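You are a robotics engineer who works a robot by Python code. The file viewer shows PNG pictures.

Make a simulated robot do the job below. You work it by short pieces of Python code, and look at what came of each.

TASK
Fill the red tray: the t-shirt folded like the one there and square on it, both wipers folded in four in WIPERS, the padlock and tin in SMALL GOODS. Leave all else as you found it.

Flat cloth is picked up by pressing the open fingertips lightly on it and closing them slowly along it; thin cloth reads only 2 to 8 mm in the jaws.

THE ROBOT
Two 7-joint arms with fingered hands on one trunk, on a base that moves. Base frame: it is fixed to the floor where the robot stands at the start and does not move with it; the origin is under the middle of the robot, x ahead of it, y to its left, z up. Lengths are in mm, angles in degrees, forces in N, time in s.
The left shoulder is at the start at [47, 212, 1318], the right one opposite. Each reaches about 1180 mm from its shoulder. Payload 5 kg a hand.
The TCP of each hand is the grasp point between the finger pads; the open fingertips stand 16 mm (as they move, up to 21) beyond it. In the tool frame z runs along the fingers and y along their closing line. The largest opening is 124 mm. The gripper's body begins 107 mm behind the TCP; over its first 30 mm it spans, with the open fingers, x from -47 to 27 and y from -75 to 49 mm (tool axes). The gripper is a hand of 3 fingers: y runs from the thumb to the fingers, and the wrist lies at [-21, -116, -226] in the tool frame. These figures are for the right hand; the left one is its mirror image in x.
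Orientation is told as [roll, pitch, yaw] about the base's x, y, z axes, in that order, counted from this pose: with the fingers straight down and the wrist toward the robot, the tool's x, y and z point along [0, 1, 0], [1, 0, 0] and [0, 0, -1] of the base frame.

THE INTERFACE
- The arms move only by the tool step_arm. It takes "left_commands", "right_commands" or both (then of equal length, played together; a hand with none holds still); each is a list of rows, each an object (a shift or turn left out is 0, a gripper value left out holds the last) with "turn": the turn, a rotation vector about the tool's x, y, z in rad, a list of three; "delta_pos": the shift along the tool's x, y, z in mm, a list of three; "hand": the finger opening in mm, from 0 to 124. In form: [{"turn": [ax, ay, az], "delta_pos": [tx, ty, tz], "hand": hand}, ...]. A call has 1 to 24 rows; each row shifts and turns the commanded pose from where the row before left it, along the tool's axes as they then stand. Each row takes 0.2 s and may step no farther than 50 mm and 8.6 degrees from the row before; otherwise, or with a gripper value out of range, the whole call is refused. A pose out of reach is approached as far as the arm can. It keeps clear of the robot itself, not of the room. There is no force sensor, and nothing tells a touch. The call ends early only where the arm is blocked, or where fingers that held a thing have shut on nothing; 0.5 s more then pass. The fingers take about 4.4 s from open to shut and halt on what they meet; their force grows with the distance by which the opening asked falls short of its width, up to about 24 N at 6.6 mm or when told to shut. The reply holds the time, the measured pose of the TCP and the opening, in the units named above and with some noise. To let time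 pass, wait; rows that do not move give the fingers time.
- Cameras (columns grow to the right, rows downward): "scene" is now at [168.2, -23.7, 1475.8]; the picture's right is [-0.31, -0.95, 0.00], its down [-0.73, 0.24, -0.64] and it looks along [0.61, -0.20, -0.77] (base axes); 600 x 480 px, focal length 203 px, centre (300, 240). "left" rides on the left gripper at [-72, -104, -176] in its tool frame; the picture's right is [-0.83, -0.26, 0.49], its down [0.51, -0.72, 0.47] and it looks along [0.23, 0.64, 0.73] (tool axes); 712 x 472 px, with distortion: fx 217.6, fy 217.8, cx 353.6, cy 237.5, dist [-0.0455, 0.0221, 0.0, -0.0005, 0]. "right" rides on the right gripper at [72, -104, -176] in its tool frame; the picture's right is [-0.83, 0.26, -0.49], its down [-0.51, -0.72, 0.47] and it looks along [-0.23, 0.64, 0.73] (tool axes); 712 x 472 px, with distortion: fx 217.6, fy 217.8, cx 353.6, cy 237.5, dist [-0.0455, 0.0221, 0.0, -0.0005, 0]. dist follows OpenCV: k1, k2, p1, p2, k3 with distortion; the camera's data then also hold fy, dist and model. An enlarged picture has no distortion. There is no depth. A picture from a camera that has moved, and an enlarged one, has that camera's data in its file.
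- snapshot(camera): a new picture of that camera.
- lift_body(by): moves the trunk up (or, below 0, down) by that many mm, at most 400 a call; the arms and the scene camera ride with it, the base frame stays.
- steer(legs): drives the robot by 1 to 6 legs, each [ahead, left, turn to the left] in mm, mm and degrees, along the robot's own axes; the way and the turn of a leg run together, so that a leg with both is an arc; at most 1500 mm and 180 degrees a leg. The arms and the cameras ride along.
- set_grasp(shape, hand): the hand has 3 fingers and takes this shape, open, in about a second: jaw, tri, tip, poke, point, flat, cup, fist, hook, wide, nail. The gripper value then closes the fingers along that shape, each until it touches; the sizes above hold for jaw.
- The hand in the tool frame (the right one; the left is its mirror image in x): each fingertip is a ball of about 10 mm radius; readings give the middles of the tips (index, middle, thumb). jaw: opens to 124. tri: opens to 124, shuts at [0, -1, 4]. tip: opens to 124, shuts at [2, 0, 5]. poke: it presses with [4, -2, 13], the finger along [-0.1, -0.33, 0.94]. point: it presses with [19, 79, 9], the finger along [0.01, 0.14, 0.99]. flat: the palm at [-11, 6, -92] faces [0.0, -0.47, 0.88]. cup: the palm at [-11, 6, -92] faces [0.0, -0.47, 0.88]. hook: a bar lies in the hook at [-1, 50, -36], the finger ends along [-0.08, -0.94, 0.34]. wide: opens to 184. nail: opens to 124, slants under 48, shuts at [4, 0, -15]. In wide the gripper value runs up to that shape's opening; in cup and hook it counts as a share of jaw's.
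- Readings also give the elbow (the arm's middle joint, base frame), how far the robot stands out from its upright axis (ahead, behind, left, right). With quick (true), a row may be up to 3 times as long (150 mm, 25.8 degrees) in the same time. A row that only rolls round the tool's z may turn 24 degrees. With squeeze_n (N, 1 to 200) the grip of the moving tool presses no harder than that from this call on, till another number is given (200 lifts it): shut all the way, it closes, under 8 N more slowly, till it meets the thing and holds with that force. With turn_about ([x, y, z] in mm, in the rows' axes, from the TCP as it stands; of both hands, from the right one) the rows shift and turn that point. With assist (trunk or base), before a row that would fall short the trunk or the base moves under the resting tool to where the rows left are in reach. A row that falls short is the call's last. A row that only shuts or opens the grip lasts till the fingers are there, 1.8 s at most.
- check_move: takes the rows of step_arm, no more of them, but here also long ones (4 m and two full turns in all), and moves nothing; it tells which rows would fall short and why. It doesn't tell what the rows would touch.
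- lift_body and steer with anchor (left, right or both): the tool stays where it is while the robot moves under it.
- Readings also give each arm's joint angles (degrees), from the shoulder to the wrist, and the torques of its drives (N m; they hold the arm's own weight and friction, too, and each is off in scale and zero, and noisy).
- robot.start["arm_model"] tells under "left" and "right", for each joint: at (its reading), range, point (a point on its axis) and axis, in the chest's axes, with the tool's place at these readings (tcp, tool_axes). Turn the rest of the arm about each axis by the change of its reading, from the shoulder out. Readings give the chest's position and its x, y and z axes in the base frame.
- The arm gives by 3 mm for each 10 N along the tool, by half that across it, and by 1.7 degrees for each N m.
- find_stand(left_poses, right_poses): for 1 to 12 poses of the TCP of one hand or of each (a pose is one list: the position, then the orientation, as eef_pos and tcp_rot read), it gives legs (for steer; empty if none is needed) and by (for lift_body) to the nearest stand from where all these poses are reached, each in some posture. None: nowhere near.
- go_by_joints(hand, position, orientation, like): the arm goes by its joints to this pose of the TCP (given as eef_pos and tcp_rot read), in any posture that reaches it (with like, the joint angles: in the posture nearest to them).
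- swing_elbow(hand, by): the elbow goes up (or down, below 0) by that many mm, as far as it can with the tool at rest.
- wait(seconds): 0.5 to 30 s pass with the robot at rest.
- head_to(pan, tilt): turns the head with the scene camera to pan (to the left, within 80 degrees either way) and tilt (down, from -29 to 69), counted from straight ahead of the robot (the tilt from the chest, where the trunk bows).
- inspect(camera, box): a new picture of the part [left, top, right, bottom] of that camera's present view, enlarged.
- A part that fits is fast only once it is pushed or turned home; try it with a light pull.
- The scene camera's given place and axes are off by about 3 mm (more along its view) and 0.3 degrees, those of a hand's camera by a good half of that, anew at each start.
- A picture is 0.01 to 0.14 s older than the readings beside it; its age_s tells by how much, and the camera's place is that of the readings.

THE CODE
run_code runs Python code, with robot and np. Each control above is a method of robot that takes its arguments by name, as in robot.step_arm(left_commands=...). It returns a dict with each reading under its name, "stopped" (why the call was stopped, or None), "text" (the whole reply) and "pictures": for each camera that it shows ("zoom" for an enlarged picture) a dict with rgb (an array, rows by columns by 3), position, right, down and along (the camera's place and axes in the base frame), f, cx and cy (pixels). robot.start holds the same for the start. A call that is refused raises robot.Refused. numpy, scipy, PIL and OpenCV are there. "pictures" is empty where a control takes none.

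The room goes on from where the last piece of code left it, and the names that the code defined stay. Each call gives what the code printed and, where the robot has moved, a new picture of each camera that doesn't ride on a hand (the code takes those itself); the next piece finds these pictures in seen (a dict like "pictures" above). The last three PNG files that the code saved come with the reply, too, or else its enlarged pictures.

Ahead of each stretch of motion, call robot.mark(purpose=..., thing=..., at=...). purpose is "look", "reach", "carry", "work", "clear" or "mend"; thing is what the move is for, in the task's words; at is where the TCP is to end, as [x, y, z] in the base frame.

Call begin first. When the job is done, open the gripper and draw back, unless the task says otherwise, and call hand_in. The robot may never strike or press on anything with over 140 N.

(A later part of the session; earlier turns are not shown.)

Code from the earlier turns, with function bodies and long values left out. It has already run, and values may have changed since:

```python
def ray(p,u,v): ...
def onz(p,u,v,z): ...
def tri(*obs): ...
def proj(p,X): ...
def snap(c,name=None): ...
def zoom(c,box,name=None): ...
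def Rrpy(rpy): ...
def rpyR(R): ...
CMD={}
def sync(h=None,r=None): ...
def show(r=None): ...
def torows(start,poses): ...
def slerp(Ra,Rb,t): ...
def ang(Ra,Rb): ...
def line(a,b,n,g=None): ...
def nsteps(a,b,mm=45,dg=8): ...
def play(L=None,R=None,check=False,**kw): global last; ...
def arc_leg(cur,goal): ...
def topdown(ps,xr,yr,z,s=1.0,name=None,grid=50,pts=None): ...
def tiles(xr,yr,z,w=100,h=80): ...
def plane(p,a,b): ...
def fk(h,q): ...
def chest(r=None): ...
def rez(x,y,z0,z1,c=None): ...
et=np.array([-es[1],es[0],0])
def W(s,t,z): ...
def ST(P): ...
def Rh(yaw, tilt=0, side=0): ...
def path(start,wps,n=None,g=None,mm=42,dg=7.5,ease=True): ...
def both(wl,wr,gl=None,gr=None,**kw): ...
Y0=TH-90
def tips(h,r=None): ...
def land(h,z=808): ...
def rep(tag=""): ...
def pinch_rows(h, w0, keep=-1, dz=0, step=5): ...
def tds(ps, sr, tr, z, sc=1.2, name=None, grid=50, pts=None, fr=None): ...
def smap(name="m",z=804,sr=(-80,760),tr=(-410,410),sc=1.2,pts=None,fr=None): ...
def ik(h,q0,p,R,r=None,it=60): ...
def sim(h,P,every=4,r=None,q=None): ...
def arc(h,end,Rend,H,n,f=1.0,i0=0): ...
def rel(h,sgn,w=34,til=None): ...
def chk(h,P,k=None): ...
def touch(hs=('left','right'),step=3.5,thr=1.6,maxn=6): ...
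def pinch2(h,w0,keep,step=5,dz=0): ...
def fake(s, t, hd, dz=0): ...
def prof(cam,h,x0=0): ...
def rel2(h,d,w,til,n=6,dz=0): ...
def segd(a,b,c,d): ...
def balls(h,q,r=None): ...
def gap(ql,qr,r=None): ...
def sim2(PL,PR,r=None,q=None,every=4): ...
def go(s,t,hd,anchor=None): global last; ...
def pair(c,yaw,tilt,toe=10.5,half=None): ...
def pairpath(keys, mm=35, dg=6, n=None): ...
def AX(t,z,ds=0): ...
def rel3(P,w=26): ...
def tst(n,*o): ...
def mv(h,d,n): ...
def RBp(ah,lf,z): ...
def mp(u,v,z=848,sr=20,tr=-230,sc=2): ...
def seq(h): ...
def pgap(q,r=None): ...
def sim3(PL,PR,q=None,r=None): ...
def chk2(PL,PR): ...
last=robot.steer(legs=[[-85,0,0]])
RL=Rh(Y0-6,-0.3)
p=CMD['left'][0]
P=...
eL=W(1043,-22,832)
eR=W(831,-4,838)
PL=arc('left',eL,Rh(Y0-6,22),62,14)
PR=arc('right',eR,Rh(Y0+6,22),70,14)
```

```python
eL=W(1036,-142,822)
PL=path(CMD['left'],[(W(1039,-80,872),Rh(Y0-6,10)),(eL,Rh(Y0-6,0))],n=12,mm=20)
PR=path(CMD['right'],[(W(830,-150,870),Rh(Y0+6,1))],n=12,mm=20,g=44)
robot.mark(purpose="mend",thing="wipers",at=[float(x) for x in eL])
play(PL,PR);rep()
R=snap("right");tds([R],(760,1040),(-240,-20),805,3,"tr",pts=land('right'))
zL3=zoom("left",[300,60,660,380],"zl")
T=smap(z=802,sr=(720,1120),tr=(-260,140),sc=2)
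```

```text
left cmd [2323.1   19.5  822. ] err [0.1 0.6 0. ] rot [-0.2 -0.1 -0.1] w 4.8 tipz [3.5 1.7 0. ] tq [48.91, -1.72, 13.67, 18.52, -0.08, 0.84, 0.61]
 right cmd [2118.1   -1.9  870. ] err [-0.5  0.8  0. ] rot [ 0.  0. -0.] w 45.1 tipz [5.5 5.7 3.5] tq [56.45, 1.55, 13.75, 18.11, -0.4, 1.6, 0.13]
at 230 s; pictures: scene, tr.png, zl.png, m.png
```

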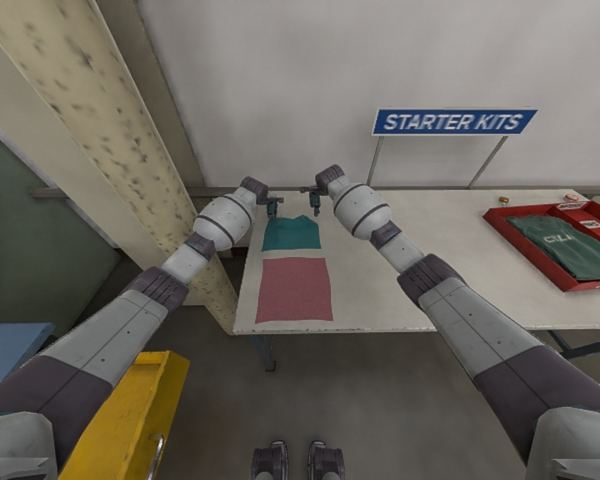

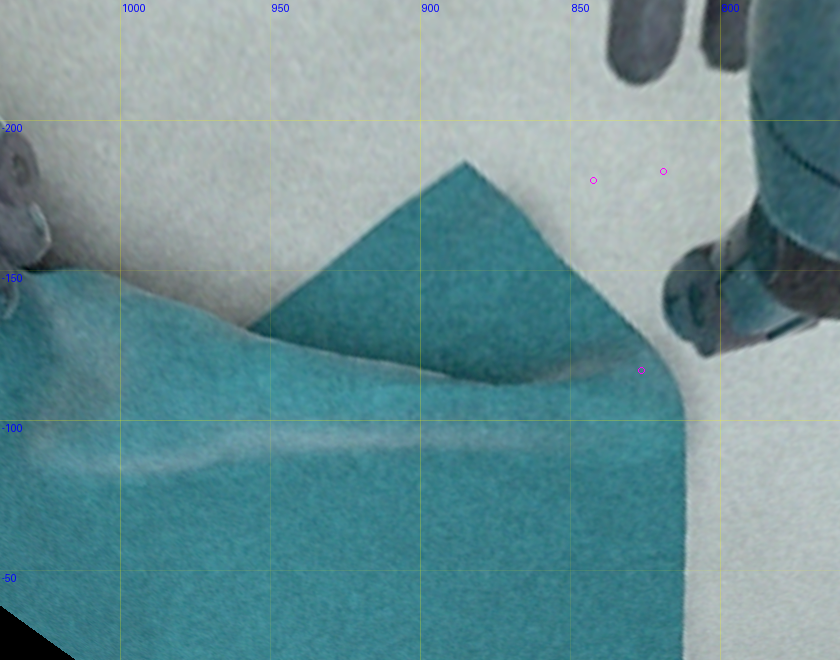

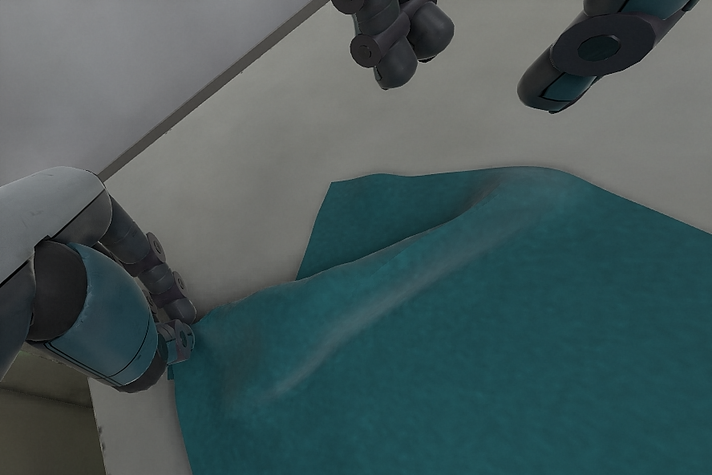

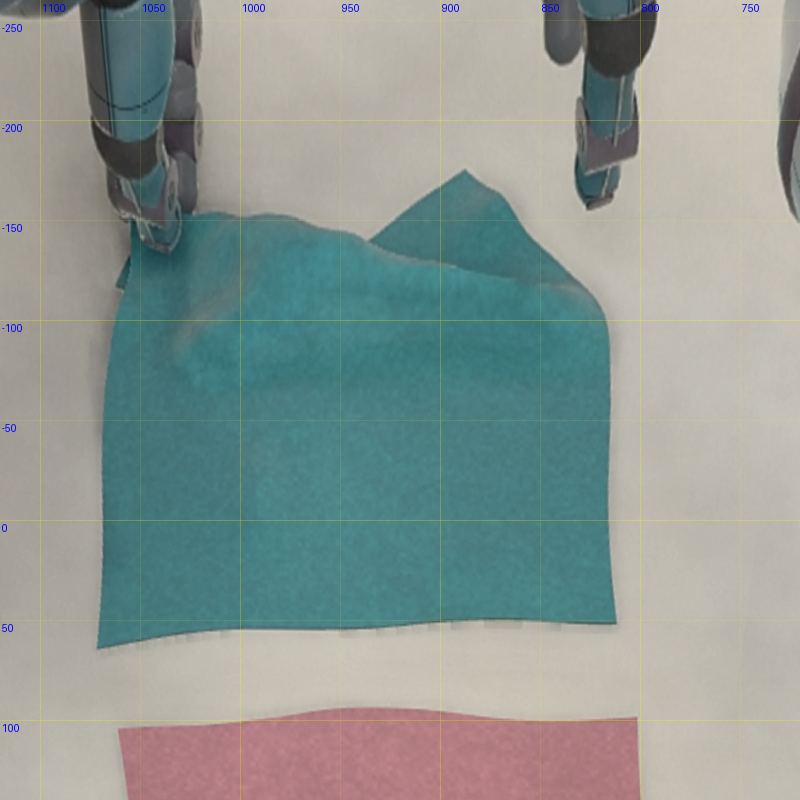

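```python
RR=Rh(Y0+38,0.6);g=W(886,-141,816.5)
PR=path(CMD['right'],[(g+[0,0,35],RR),(g,RR)],mm=16,g=40)
sim3([CMD['left']],PR)
robot.mark(purpose="mend",thing="wipers",at=[float(x) for x in g])
play(None,PR);rep()
play(None,pinch2('right',40,0));rep("shut");print(last['right_fingertips'])
zR3=zoom("right",[150,130,450,400],"zr");zL3=zoom("left",[300,100,660,420],"zl")
T=smap(z=802,sr=(720,1120),tr=(-260,140),sc=2)
```

```text
rows 8 arm gap (46, 6, 6) pillar 107 ik err 0 end q [ 66.  19. -41.  67.  26. -62.  24.] [ 72.  13. -48.  55.  51. -55. -14.]
 left cmd [2323.1   19.5  822. ] err [0.3 0.6 0.5] rot [-0.2 -0.2 -0.1] w 4.8 tipz [3.5 1.7 0. ] tq [48.17, -2.04, 13.31, 17.11, 0.13, 0.82, 0.53]
 right cmd [2173.4   10.7  816.5] err [-0.7 -0.2  2.6] rot [-0.2 -0.1 -0. ] w 40.3 tipz [4.8 4.8 3.6] tq [54.99, -0.77, 10.95, 16.17, 0.41, 1.0, 0.04]
shut left cmd [2323.1   19.5  822. ] err [0.3 0.8 0. ] rot [-0.2 -0.1 -0.1] w 4.8 tipz [3.5 1.7 0. ] tq [49.47, -2.53, 13.43, 18.08, -0.02, 0.7, 0.57]
shut right cmd [2173.4   10.7  816.5] err [-0.2  0.2  2.3] rot [-0.2 -0.1 -0.1] w 8.1 tipz [3.7 2.2 0.7] tq [54.48, 0.29, 10.95, 14.98, 0.31, 0.78, 0.01]
[[7.2, 11.7, 3.7], [-15.6, 8.4, 2.2], [2.0, -4.1, 0.7]]
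at 234 s; pictures: scene, zr.png, zl.png, m.png
```

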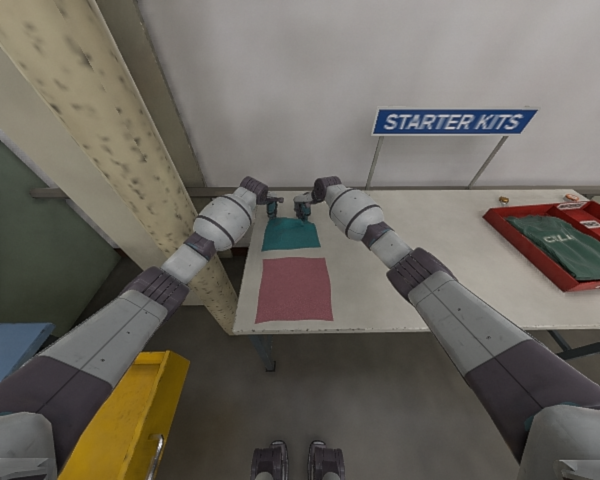

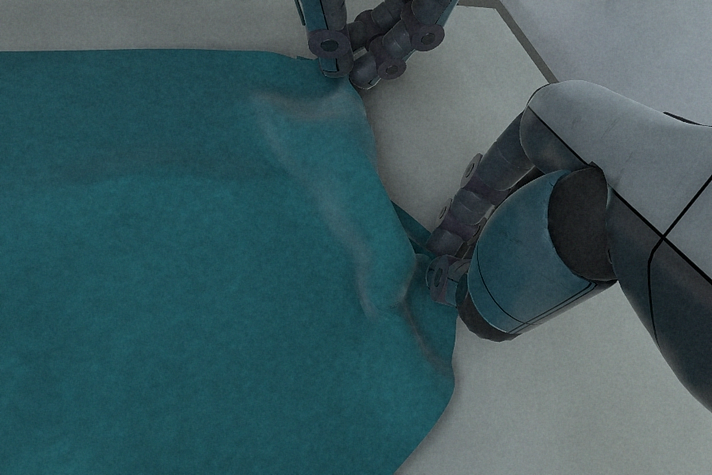

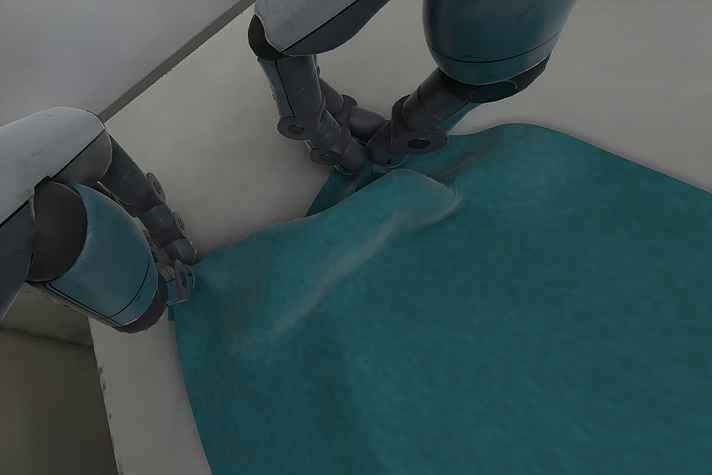

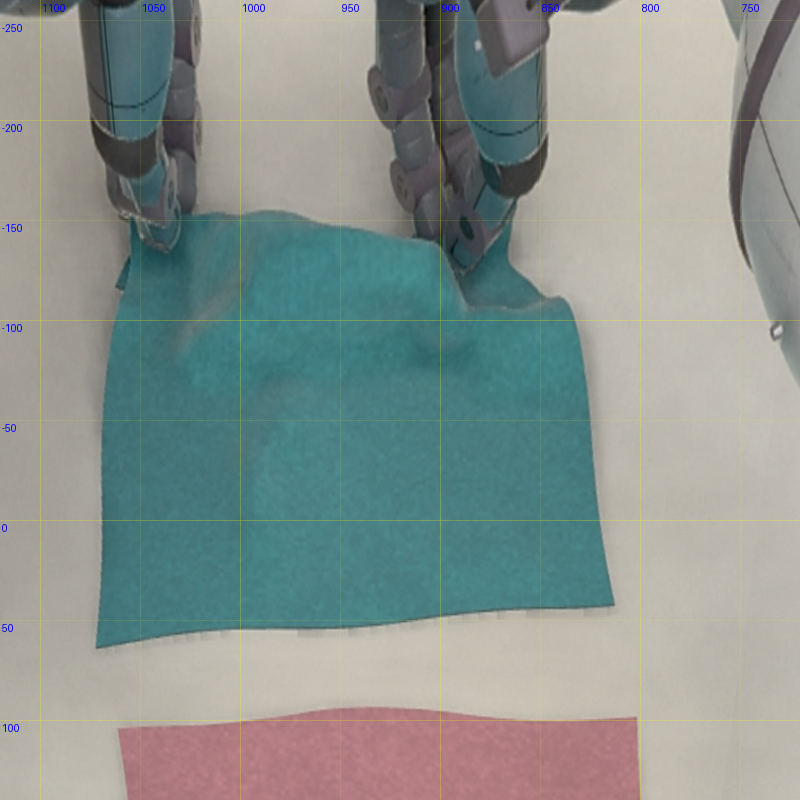

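```python
eL=W(1041,-112,872);eR=W(836,-128,878)
PL,PR=both([(W(1039,-138,850),Rh(Y0-6,2)),(eL,Rh(Y0-6,6))],[(W(850,-152,850),Rh(Y0+18,2)),(eR,Rh(Y0+6,6))],mm=14,dg=5)
sim3(PL,PR)
robot.mark(purpose="work",thing="wipers",at=[float(x) for x in eL])
play(PL,PR);rep()
zL3=zoom("left",[300,60,712,420],"zl");zR3=zoom("right",[0,60,410,420],"zr")
T=smap(z=802,sr=(720,1120),tr=(-260,140),sc=2)
```

```text
rows 9 arm gap (45, 6, 6) pillar 103 ik err 0 end q [ 62.  24. -40.  81.  23. -65.  29.] [ 67.  19. -45.  76.  22. -64.  32.]
 left cmd [2326.1   49.8  872. ] err [0.3 0.7 0.3] rot [ 0.1  0.1 -0. ] w 4.8 tipz [5.1 1.7 0. ] tq [46.31, 0.31, 15.79, 16.7, -0.42, 0.43, 0.54]
 right cmd [2122.6   20.4  878. ] err [-0.4  1.   0.6] rot [-0.  -0.1  0.1] w 2.6 tipz [4.4 3.1 1. ] tq [54.76, 5.03, 15.15, 16.77, -0.8, 1.11, -0.09]
at 237 s; pictures: scene, zl.png, zr.png, m.png
```

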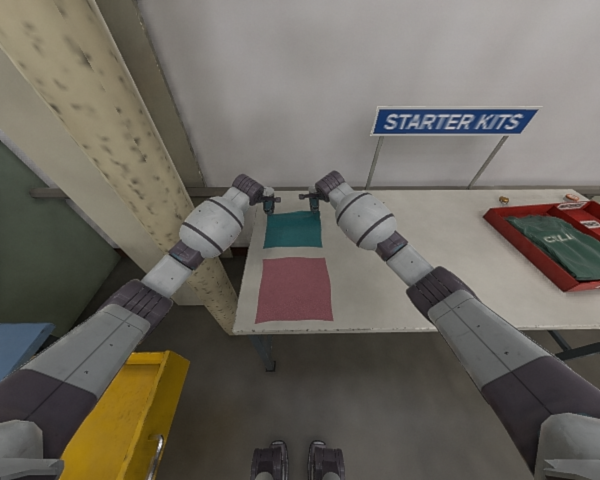

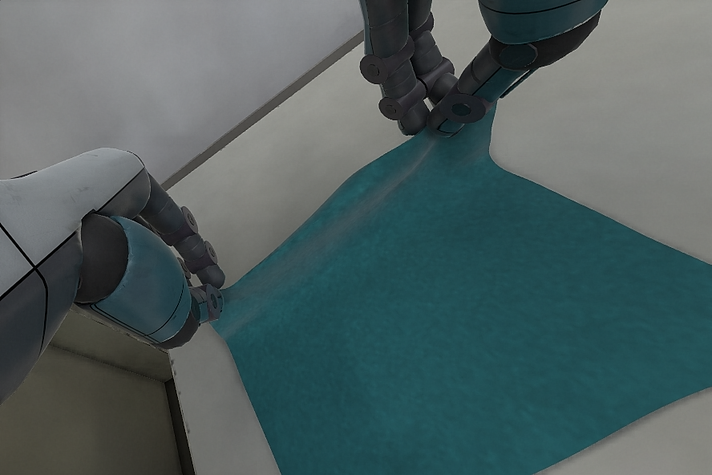

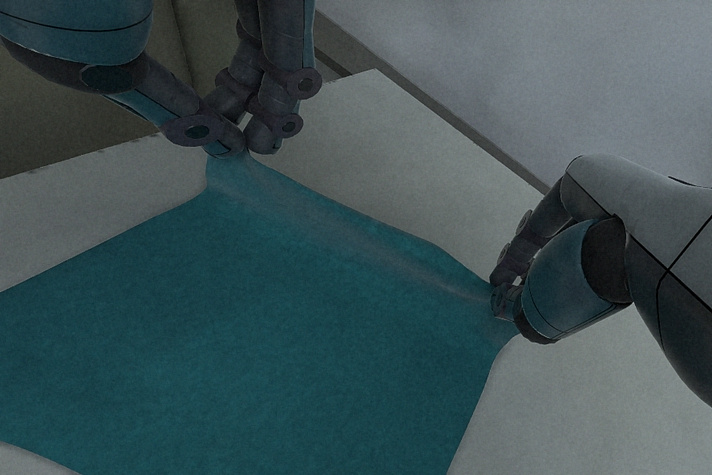

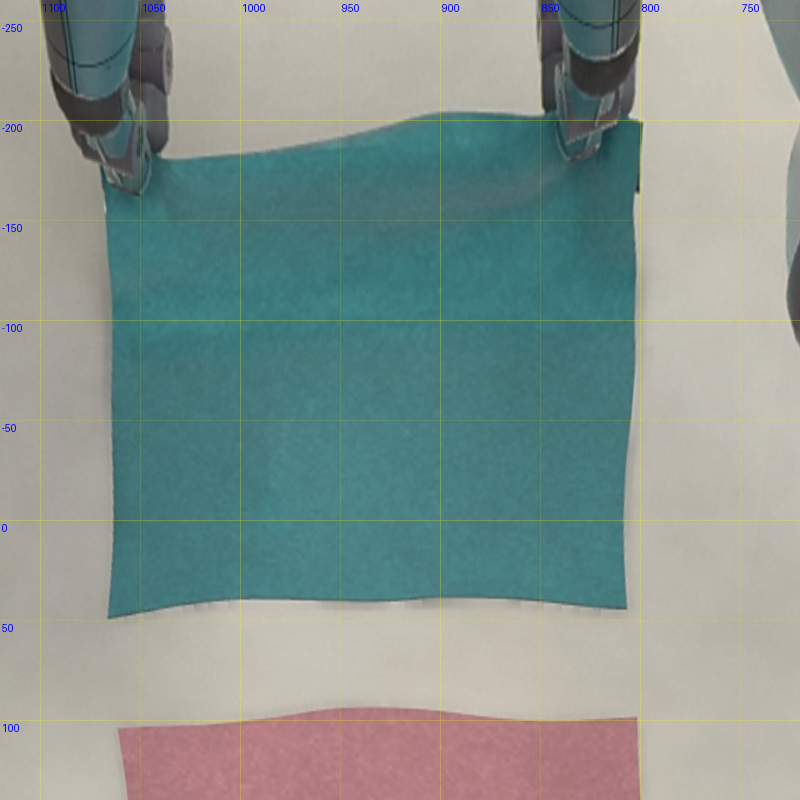

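```python
eL=W(1040,-33,834);eR=W(834,-36,840)
PL,PR=both([(W(1041,-68,874),Rh(Y0-6,15)),(eL,Rh(Y0-6,22))],[(W(835,-76,882),Rh(Y0+6,15)),(eR,Rh(Y0+6,22))],mm=16,dg=5)
robot.mark(purpose="work",thing="wipers",at=[float(x) for x in eL])
play(PL,PR);rep()
zL3=zoom("left",[300,60,712,420],"zl");zR3=zoom("right",[0,60,410,420],"zr")
T=smap(z=802,sr=(720,1120),tr=(-260,140),sc=2)
```

```text
left cmd [2320.   128.6  834. ] err [ 0.1  0.3 -0.2] rot [ 0. -0. -0.] w 4.8 tipz [5.1 1.7 0. ] tq [36.06, 2.85, 15.17, 17.49, -0.69, 0.32, 0.49]
 right cmd [2114.6  112.1  840. ] err [-0.6  0.7  1.2] rot [0.  0.1 0.2] w 2.6 tipz [5.1 2.4 1.2] tq [42.4, 9.38, 15.25, 17.04, -1.05, 0.8, 0.05]
at 239 s; pictures: scene, zl.png, zr.png, m.png
```

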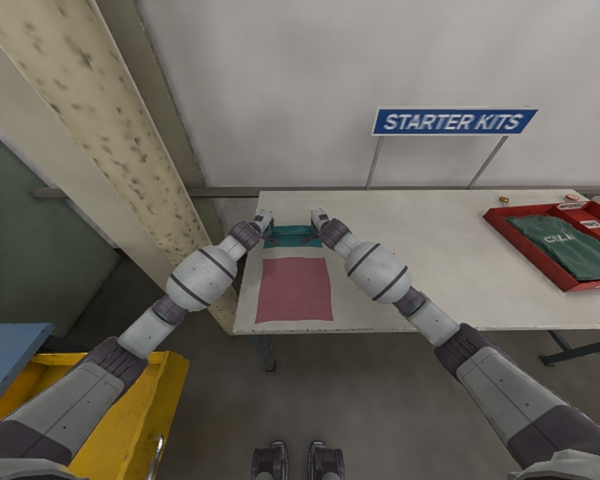

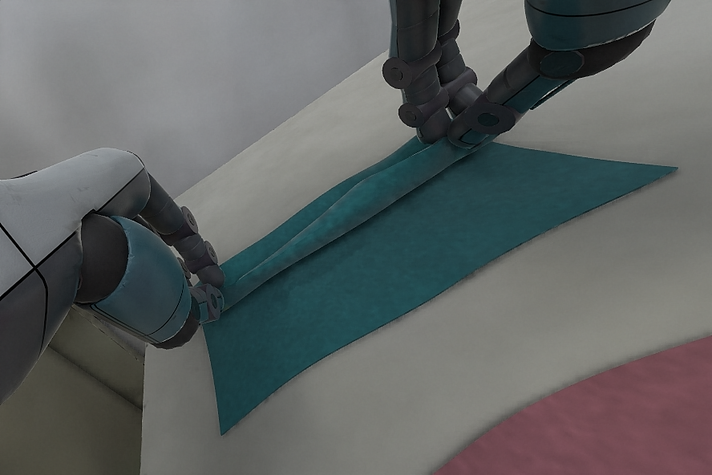

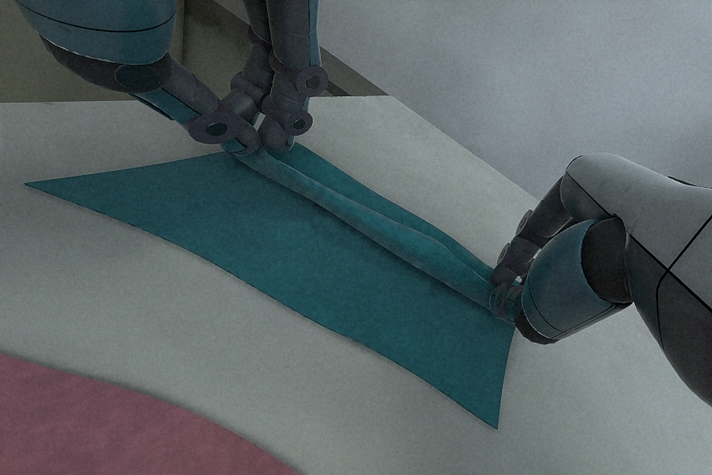

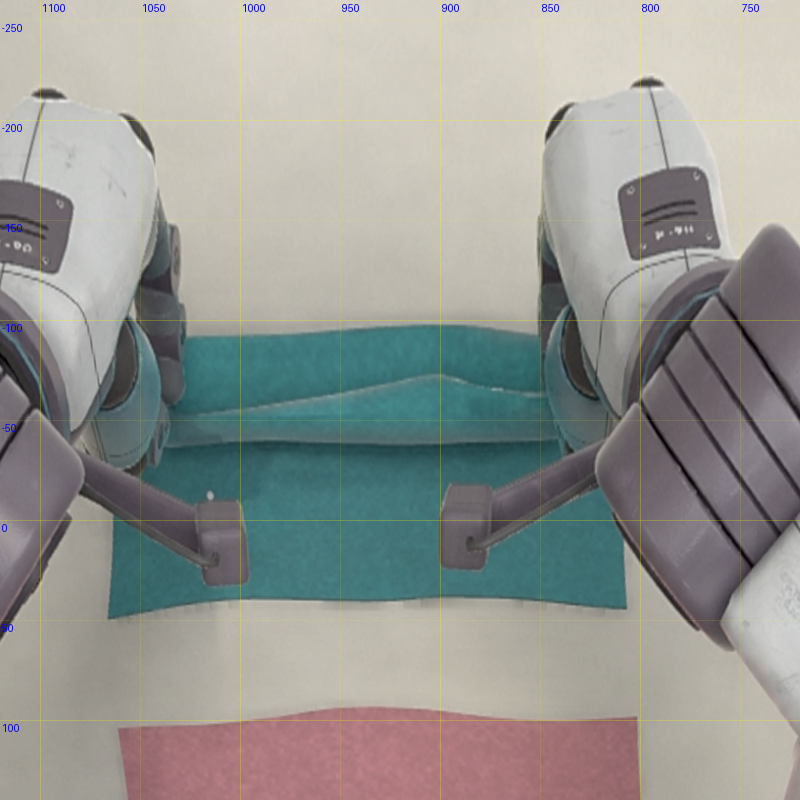

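```python
PL,PR=both([(W(1040,-32,827),Rh(Y0-6,20))],[(W(834,-35,833),Rh(Y0+6,20))],mm=14)
PL2=[(PL[-1][0]+et*21*i/6+[0,0,-2*i/6],slerp(PL[-1][1],Rh(Y0-6,3),i/6),40.) for i in range(1,7)]
PR2=[(PR[-1][0]+et*21*i/6+[0,0,-2*i/6],slerp(PR[-1][1],Rh(Y0+6,3),i/6),40.) for i in range(1,7)]
PL3=path(PL2[-1][:2],[(W(1038,25,822),Rh(Y0-6,1)),(W(1037,72,822),Rh(Y0-6,0)),(W(1031,126,848),Rh(Y0-6,-0.2))],n=10,mm=22)
PR3=path(PR2[-1][:2],[(W(833,20,828),Rh(Y0+6,1)),(W(832,67,828),Rh(Y0+6,0.6)),(W(825,117,854),Rh(Y0+6,0.6))],n=10,mm=22)
robot.mark(purpose="clear",thing="wipers",at=[float(x) for x in PL3[-1][0]])
play(PL+PL2+PL3,PR+PR2+PR3);rep()
L=snap("left");R=snap("right")
tds([L],(860,1120),(-110,200),798,2.5,"tl",pts=land('left'));tds([R],(750,1010),(-110,200),805,2.5,"tr",pts=land('right'))
T=smap(z=802,sr=(720,1120),tr=(-160,420),sc=1.7)
```

```text
left cmd [2300.6  286.6  848. ] err [ 0.5  0.5 -0.1] rot [-0.2 -0.3  0.3] w 39.6 tipz [5.1 5.2 4.6] tq [31.02, 1.87, 14.51, 16.88, -0.39, 0.66, 0.59]
 right cmd [2095.6  264.2  854. ] err [0.1 1.  0.7] rot [ 0.1 -0.1  0.1] w 38.5 tipz [5.1 4.6 3.8] tq [37.21, 9.5, 13.9, 17.01, -0.56, 1.12, 0.06]
at 244 s; pictures: scene, tl.png, tr.png, m.png
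```

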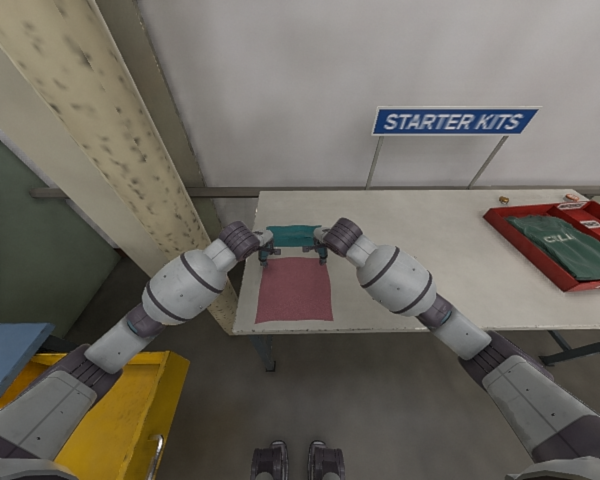

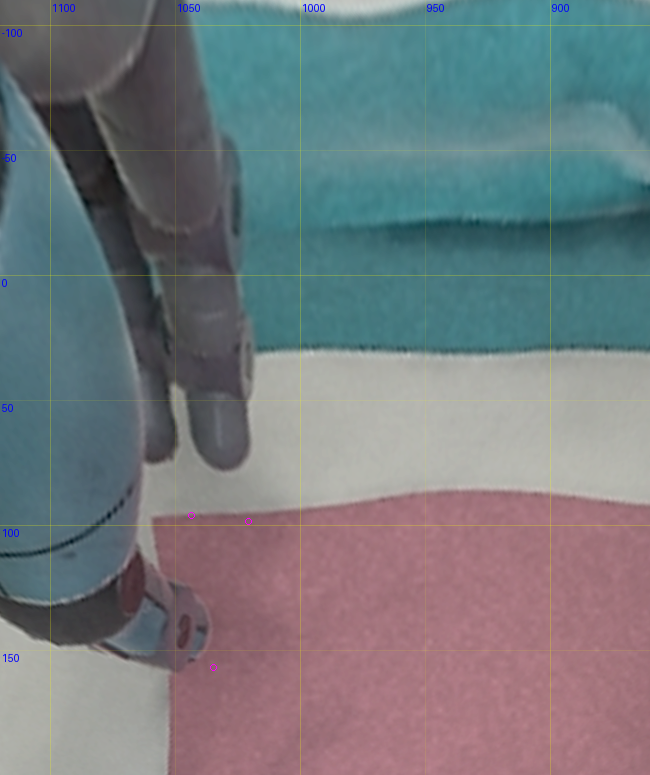

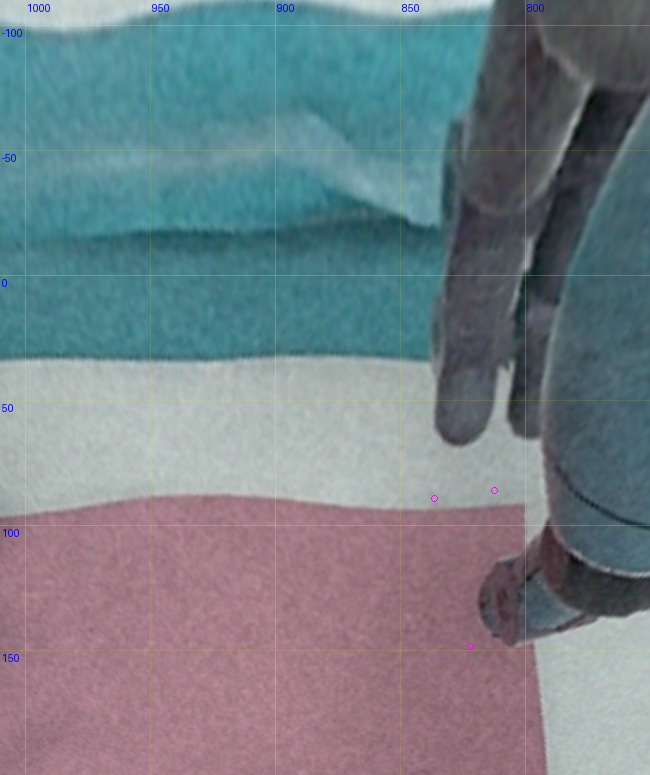

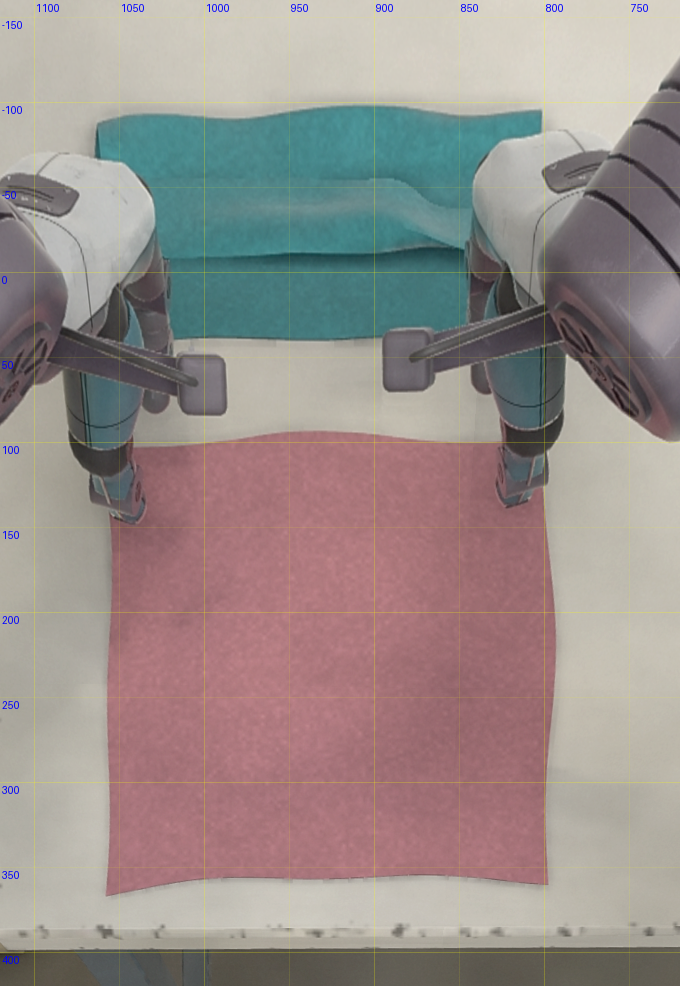

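```python
a=zoom("left",[350,120,530,290],"zl");b=zoom("right",[185,120,365,290],"zr");c=zoom("scene",[255,215,335,260],"zs")
```

```text
at 244 s; pictures: zl.png, zr.png, zs.png
```

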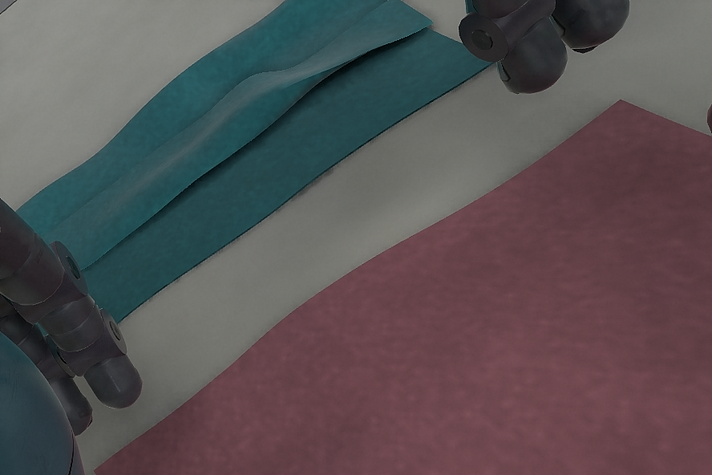

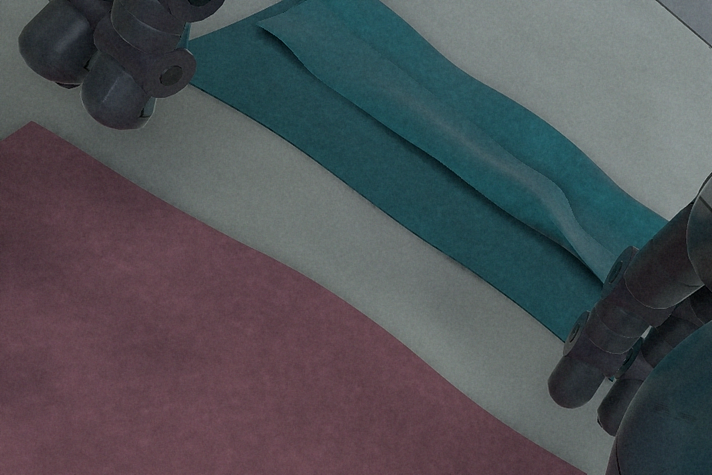

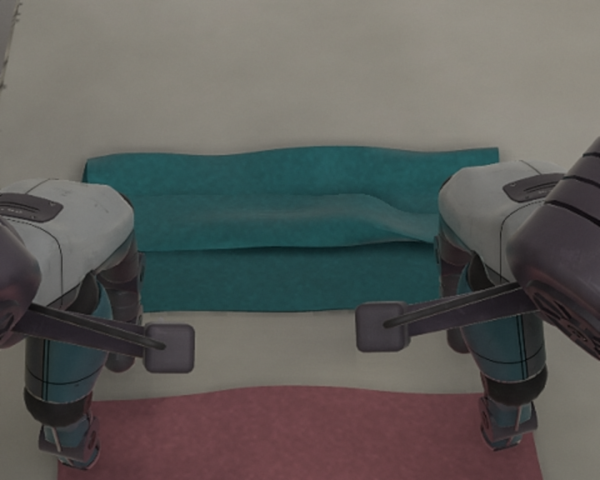

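```python
RL=Rh(Y0-6,0.2);RR=Rh(Y0+6,0.9)
gL=W(1025,223,810);gR=W(820,221,816)
PL,PR=both([(gL+[0,0,28],RL),(gL,RL)],[(gR+[0,0,28],RR),(gR,RR)],48,48,mm=18)
sim3(PL,PR)
robot.mark(purpose="reach",thing="wipers",at=[float(x) for x in gL])
play(PL,PR);rep();touch(thr=2.8)
play(pinch_rows('left',48,0,step=6),pinch_rows('right',48,0,step=6));rep("shut")
zL3=zoom("left",[300,130,660,420],"zl");zR3=zoom("right",[50,130,410,420],"zr")
T=smap(z=802,sr=(720,1120),tr=(-160,420),sc=1.7)
```

```text
rows 9 arm gap (40, 6, 6) pillar 219 ik err 0 end q [ 33.  38. -41. 125.  12. -80.  47.] [ 38.  37. -47. 124.  11. -81.  50.]
 left cmd [2288.3  383.   810. ] err [0.1 1.1 4.7] rot [-0.2  0.1  0.3] w 46.6 tipz [5.  5.  4.2] tq [17.7, 3.03, 8.89, 11.94, 0.37, -0.53, 0.41]
 right cmd [2083.9  367.6  816. ] err [-0.3  2.1  3.1] rot [ 0.1 -0.1  0.1] w 46.6 tipz [5.4 4.5 3.7] tq [24.2, 14.41, 10.1, 14.8, -0.31, 0.58, -0.07]
touch left cmd [2288.3  383.   810. ] err [0.1 1.1 4.7] rot [-0.2  0.1  0.3] w 46.6 tipz [5.  5.  4.2] tq [17.7, 3.03, 8.89, 11.94, 0.37, -0.53, 0.41]
touch right cmd [2083.9  367.6  816. ] err [-0.3  2.1  3.1] rot [ 0.1 -0.1  0.1] w 46.6 tipz [5.4 4.5 3.7] tq [24.2, 14.41, 10.1, 14.8, -0.31, 0.58, -0.07]
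shut left cmd [2288.3  383.   810. ] err [-0.1  0.8  2.8] rot [-0.3 -0.2  0.3] w 5.2 tipz [3.2 0.7 0.2] tq [19.75, 3.38, 10.85, 14.35, 0.04, -0.1, 0.52]
shut right cmd [2083.9  367.6  816. ] err [0.2 1.7 2.2] rot [ 0.2 -0.3  0.2] w 7.4 tipz [ 4.2  2.7 -1.5] tq [25.56, 14.46, 11.05, 15.99, -0.53, 0.61, 0.0]
at 249 s; pictures: scene, zl.png, zr.png, m.png
```

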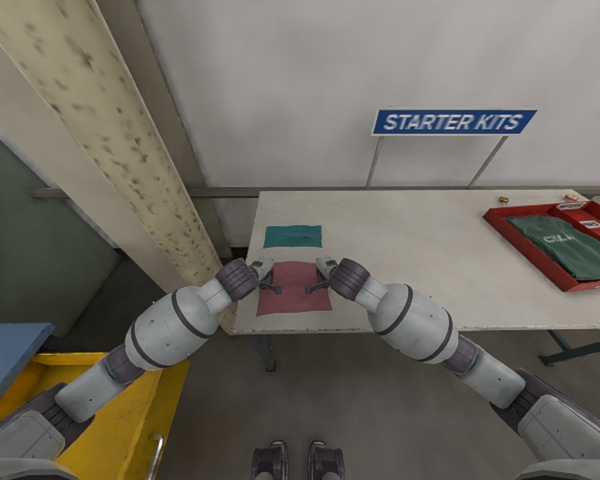

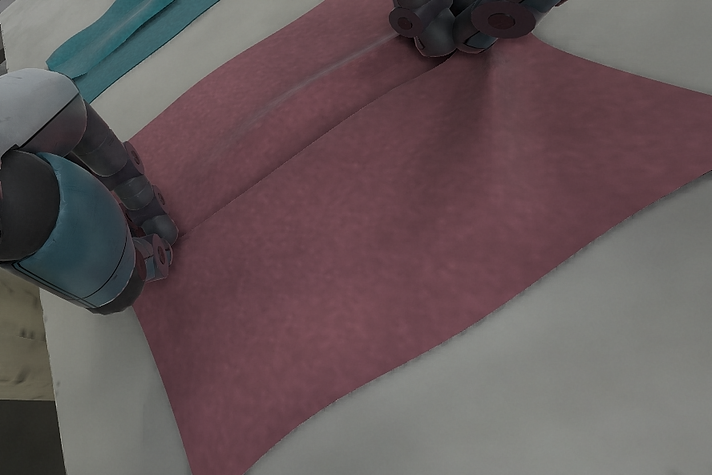

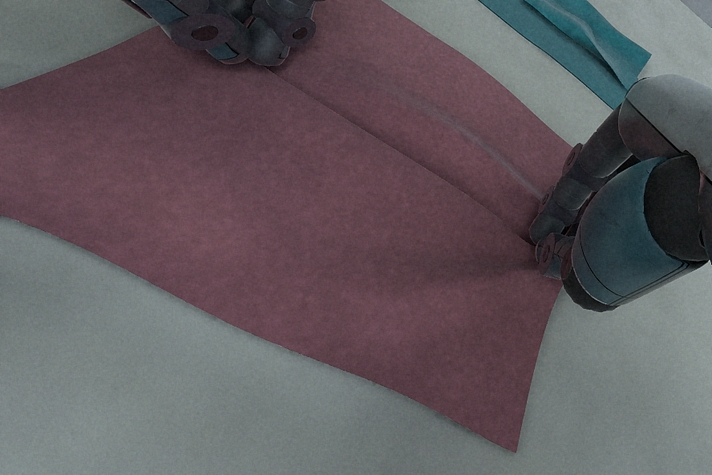

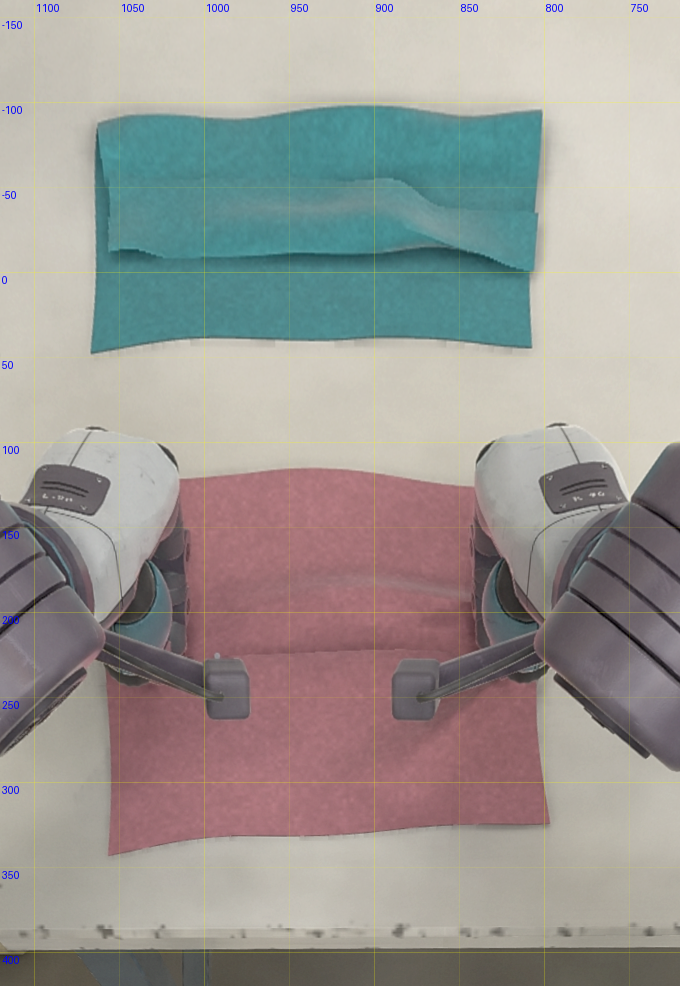

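```python
eL=W(1027,165,942);eR=W(818,163,948)
PL,PR=both([(W(1026,215,880),Rh(Y0-6,6)),(eL,Rh(Y0-6,20))],[(W(819,213,886),Rh(Y0+6,6)),(eR,Rh(Y0+6,20))],mm=20,dg=5)
sim3(PL,PR)
robot.mark(purpose="work",thing="wipers",at=[float(x) for x in eL])
if chk2(PL,PR):
    play(PL,PR);rep()
    zL3=zoom("left",[300,80,712,472],"zl");zR3=zoom("right",[0,80,410,472],"zr");zs=zoom("scene",[235,220,355,316],"zs")
```

```text
rows 9 arm gap (41, 6, 6) pillar 273 ik err 0 end q [ 36.  39. -38. 132.   3. -76.  49.] [ 42.  38. -44. 131.   2. -78.  51.]
STOPPED time: 250.7
left_eef_pos: [2291.4, 368.1, 898.3]
left_tcp_rot: [-0.2, -9.8, -92.0]
left_grip_width: 0.0
left_shape: jaw
left_fingertips: [[-9.6, 6.6, 5.0], [15.0, 3.5, 3.6], [1.2, -4.4, 2.3]]
left_joint angles: [35.1, 39.7, -39.1, 132.7, 8.5, -81.5, 48.9]
left_joint torques: [23.53, 3.36, 13.51, 16.28, -0.66, 0.66, 0.57]
left_elbow: [2649.0, 777.9, 958.0]
right_eef_pos: [2082.6, 353.2, 905.0]
right_tcp_rot: [-0.2, -9.7, -80.1]
right_grip_width: 7.0
right_shape: jaw
right_fingertips: [[8.8, 9.7, 4.2], [-14.6, 11.7, 3.7], [-0.1, -0.7, -1.5]]
right_joint angles: [40.6, 38.4, -45.0, 131.8, 8.7, -83.5, 50.8]
right_joint torques: [28.22, 12.76, 12.98, 16.29, -0.94, 1.26, 0.08]
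right_elbow: [1664.1, 690.9, 964.1]
left joints allow a turn about the tool's z of: [260.0, -80.0]
right joints allow a turn about the tool's z of: [80.0, -260.0]
trunk travel left (down, up): [-504.0, 59.0]
robot x, y, heading: [2139.7, 932.4, -86.8]
stands out: [640.0, 260.0, 590.0, 580.0]
chest position: [2142.0, 904.4, 1324.3]
chest axes: [[0.0499, -0.9448, -0.3237], [0.9986, 0.0527, 0.0], [0.0171, -0.3233, 0.9462]]
head pan, tilt: [0.1, 48.1]
stopped in row 6 (left hand): the held thing left the tool; the commanded pose is now the measured one
 left cmd [2291.4  368.1  898.3] err [0. 0. 0.] rot [ 0.  0. -0.] w 0.0 tipz [5.  3.6 2.3] tq [23.53, 3.36, 13.51, 16.28, -0.66, 0.66, 0.57]
 right cmd [2082.6  353.2  905. ] err [0. 0. 0.] rot [-0. -0.  0.] w 7.0 tipz [ 4.2  3.7 -1.5] tq [28.22, 12.76, 12.98, 16.29, -0.94, 1.26, 0.08]
at 251 s; pictures: scene, zl.png, zr.png, zs.png
```

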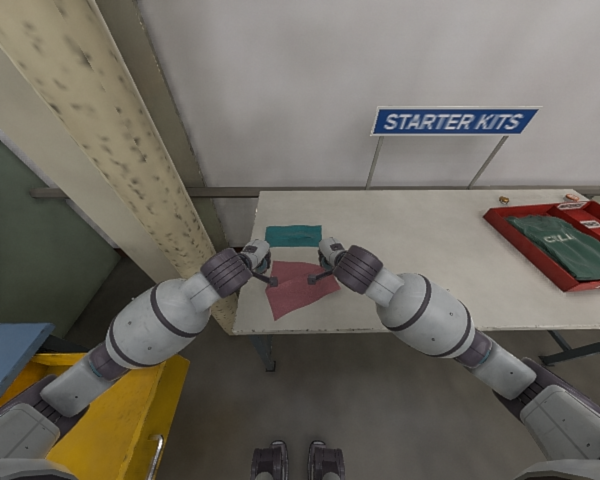

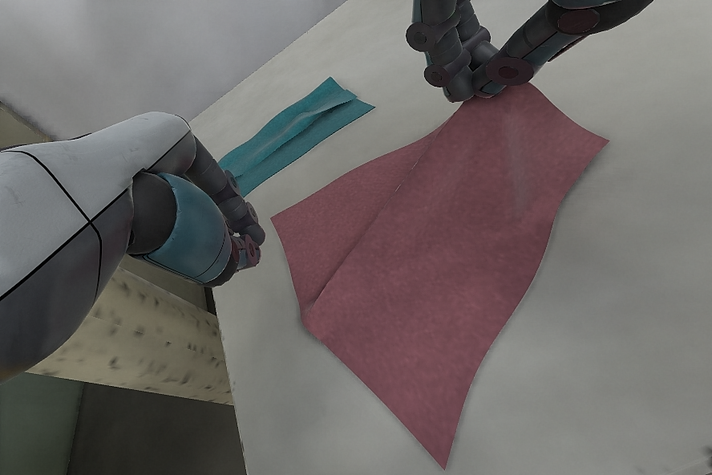

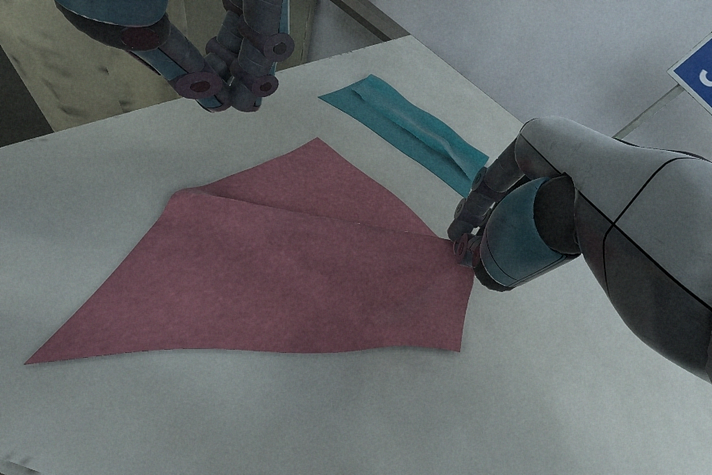

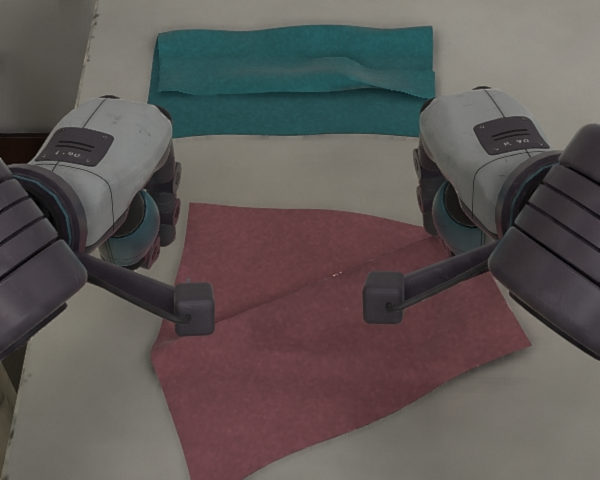

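```python
tst("ridge end",(zL3,303,318),(zR3,173,194),(zs,153,351))
tst("far L",(zL3,271,217),(zR3,319,138),(zs,189,203))
tst("near L",(zL3,445,469),(zR3,25,364))
tst("near R",(zL3,609,141),(zR3,461,351),(zs,531,346))
tst("ridge spot",(zL3,400,186),(zR3,356,223),(zs,336,274))
L=snap("left");tds([L],(860,1120),(90,400),798,2.5,"tl",pts=land('left'))
T=smap(z=802,sr=(720,1120),tr=(60,420),sc=2)
```

```text
ridge end [1030.2  247.8] z 810.5 [4.5, 2.1, 2.6]
far L [1014.7  108.2] z 802.4 [1.9, 2.8, 4.5]
near L [988.7 353.9] z 803.7 [0.1, 0.1]
near R [756.5 246.8] z 815.5 [0.5, 4.3, 4.6]
ridge spot [900.4 224.2] z 873.3 [1.4, 0.5, 1.6]
at 251 s; pictures: tl.png, m.png
```

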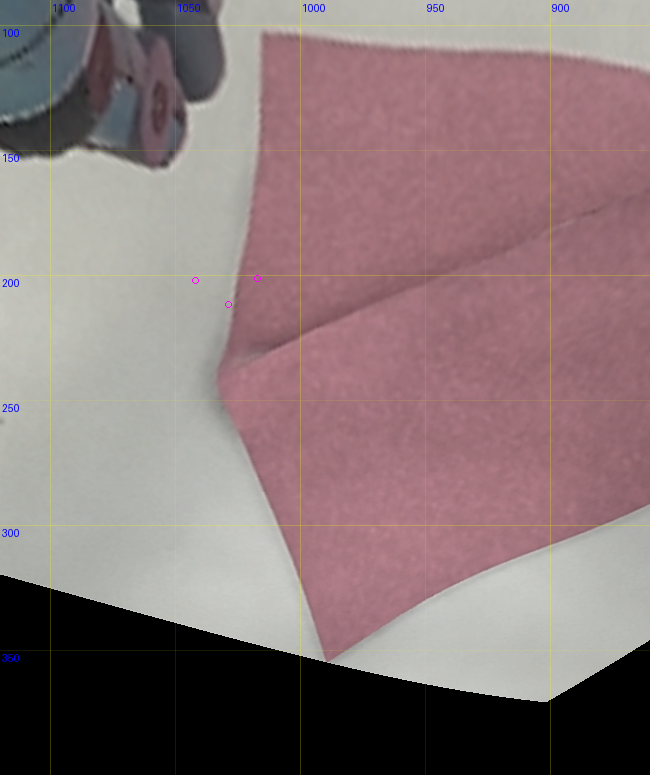

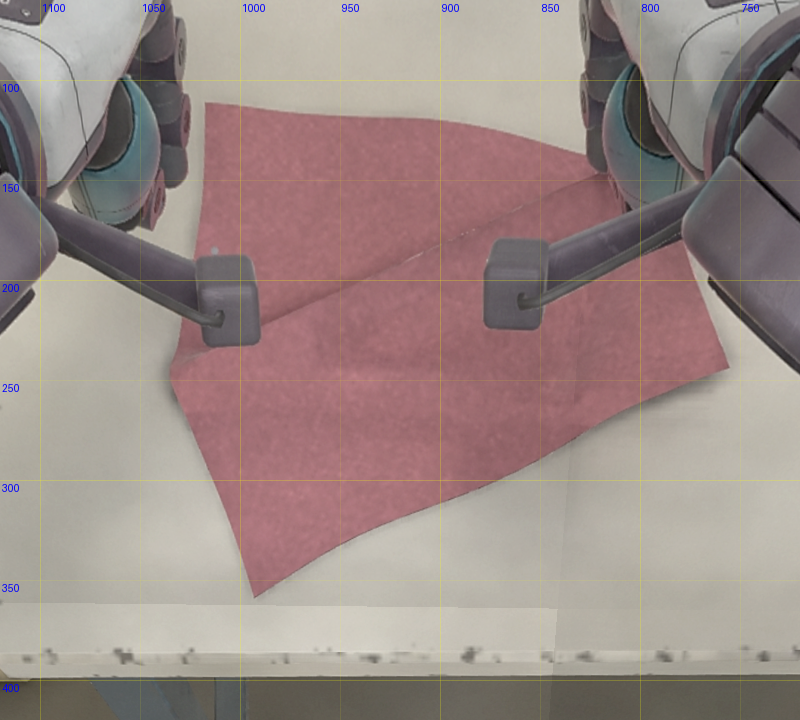

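```python
RL=Rh(Y0-7,0.2)
PL,PR=both([(W(1008,232,872),RL)],[(W(806,232,848),Rh(Y0+8,3))],52,None,mm=9)
sim3(PL,PR)
robot.mark(purpose="mend",thing="wipers",at=[float(x) for x in W(1005,235,810)])
play(PL,PR);rep()
zL3=zoom("left",[280,100,680,440],"zl")
L=snap("left");tds([L],(860,1120),(90,400),798,2.5,"tl",pts=land('left'))
T=smap(z=802,sr=(720,1120),tr=(60,420),sc=2)
```

```text
rows 9 arm gap (48, 6, 6) pillar 287 ik err 0 end q [ 37.  37. -41. 130.  15. -88.  47.] [ 38.  41. -46. 129.  13. -81.  50.]
 left cmd [2270.7  390.9  872. ] err [-0.3 -0.  -0.1] rot [0.1 0.  0.2] w 51.1 tipz [4.6 5.  2.9] tq [25.03, 2.2, 13.28, 16.75, -0.51, 0.4, 0.66]
 right cmd [2069.2  377.7  848. ] err [ 0.1 -0.5 -0.3] rot [ 0.1 -0.1 -0.2] w 7.0 tipz [ 4.2  3.7 -1.5] tq [26.49, 13.84, 12.97, 17.7, -0.83, 1.37, 0.11]
at 253 s; pictures: scene, zl.png, tl.png, m.png
```

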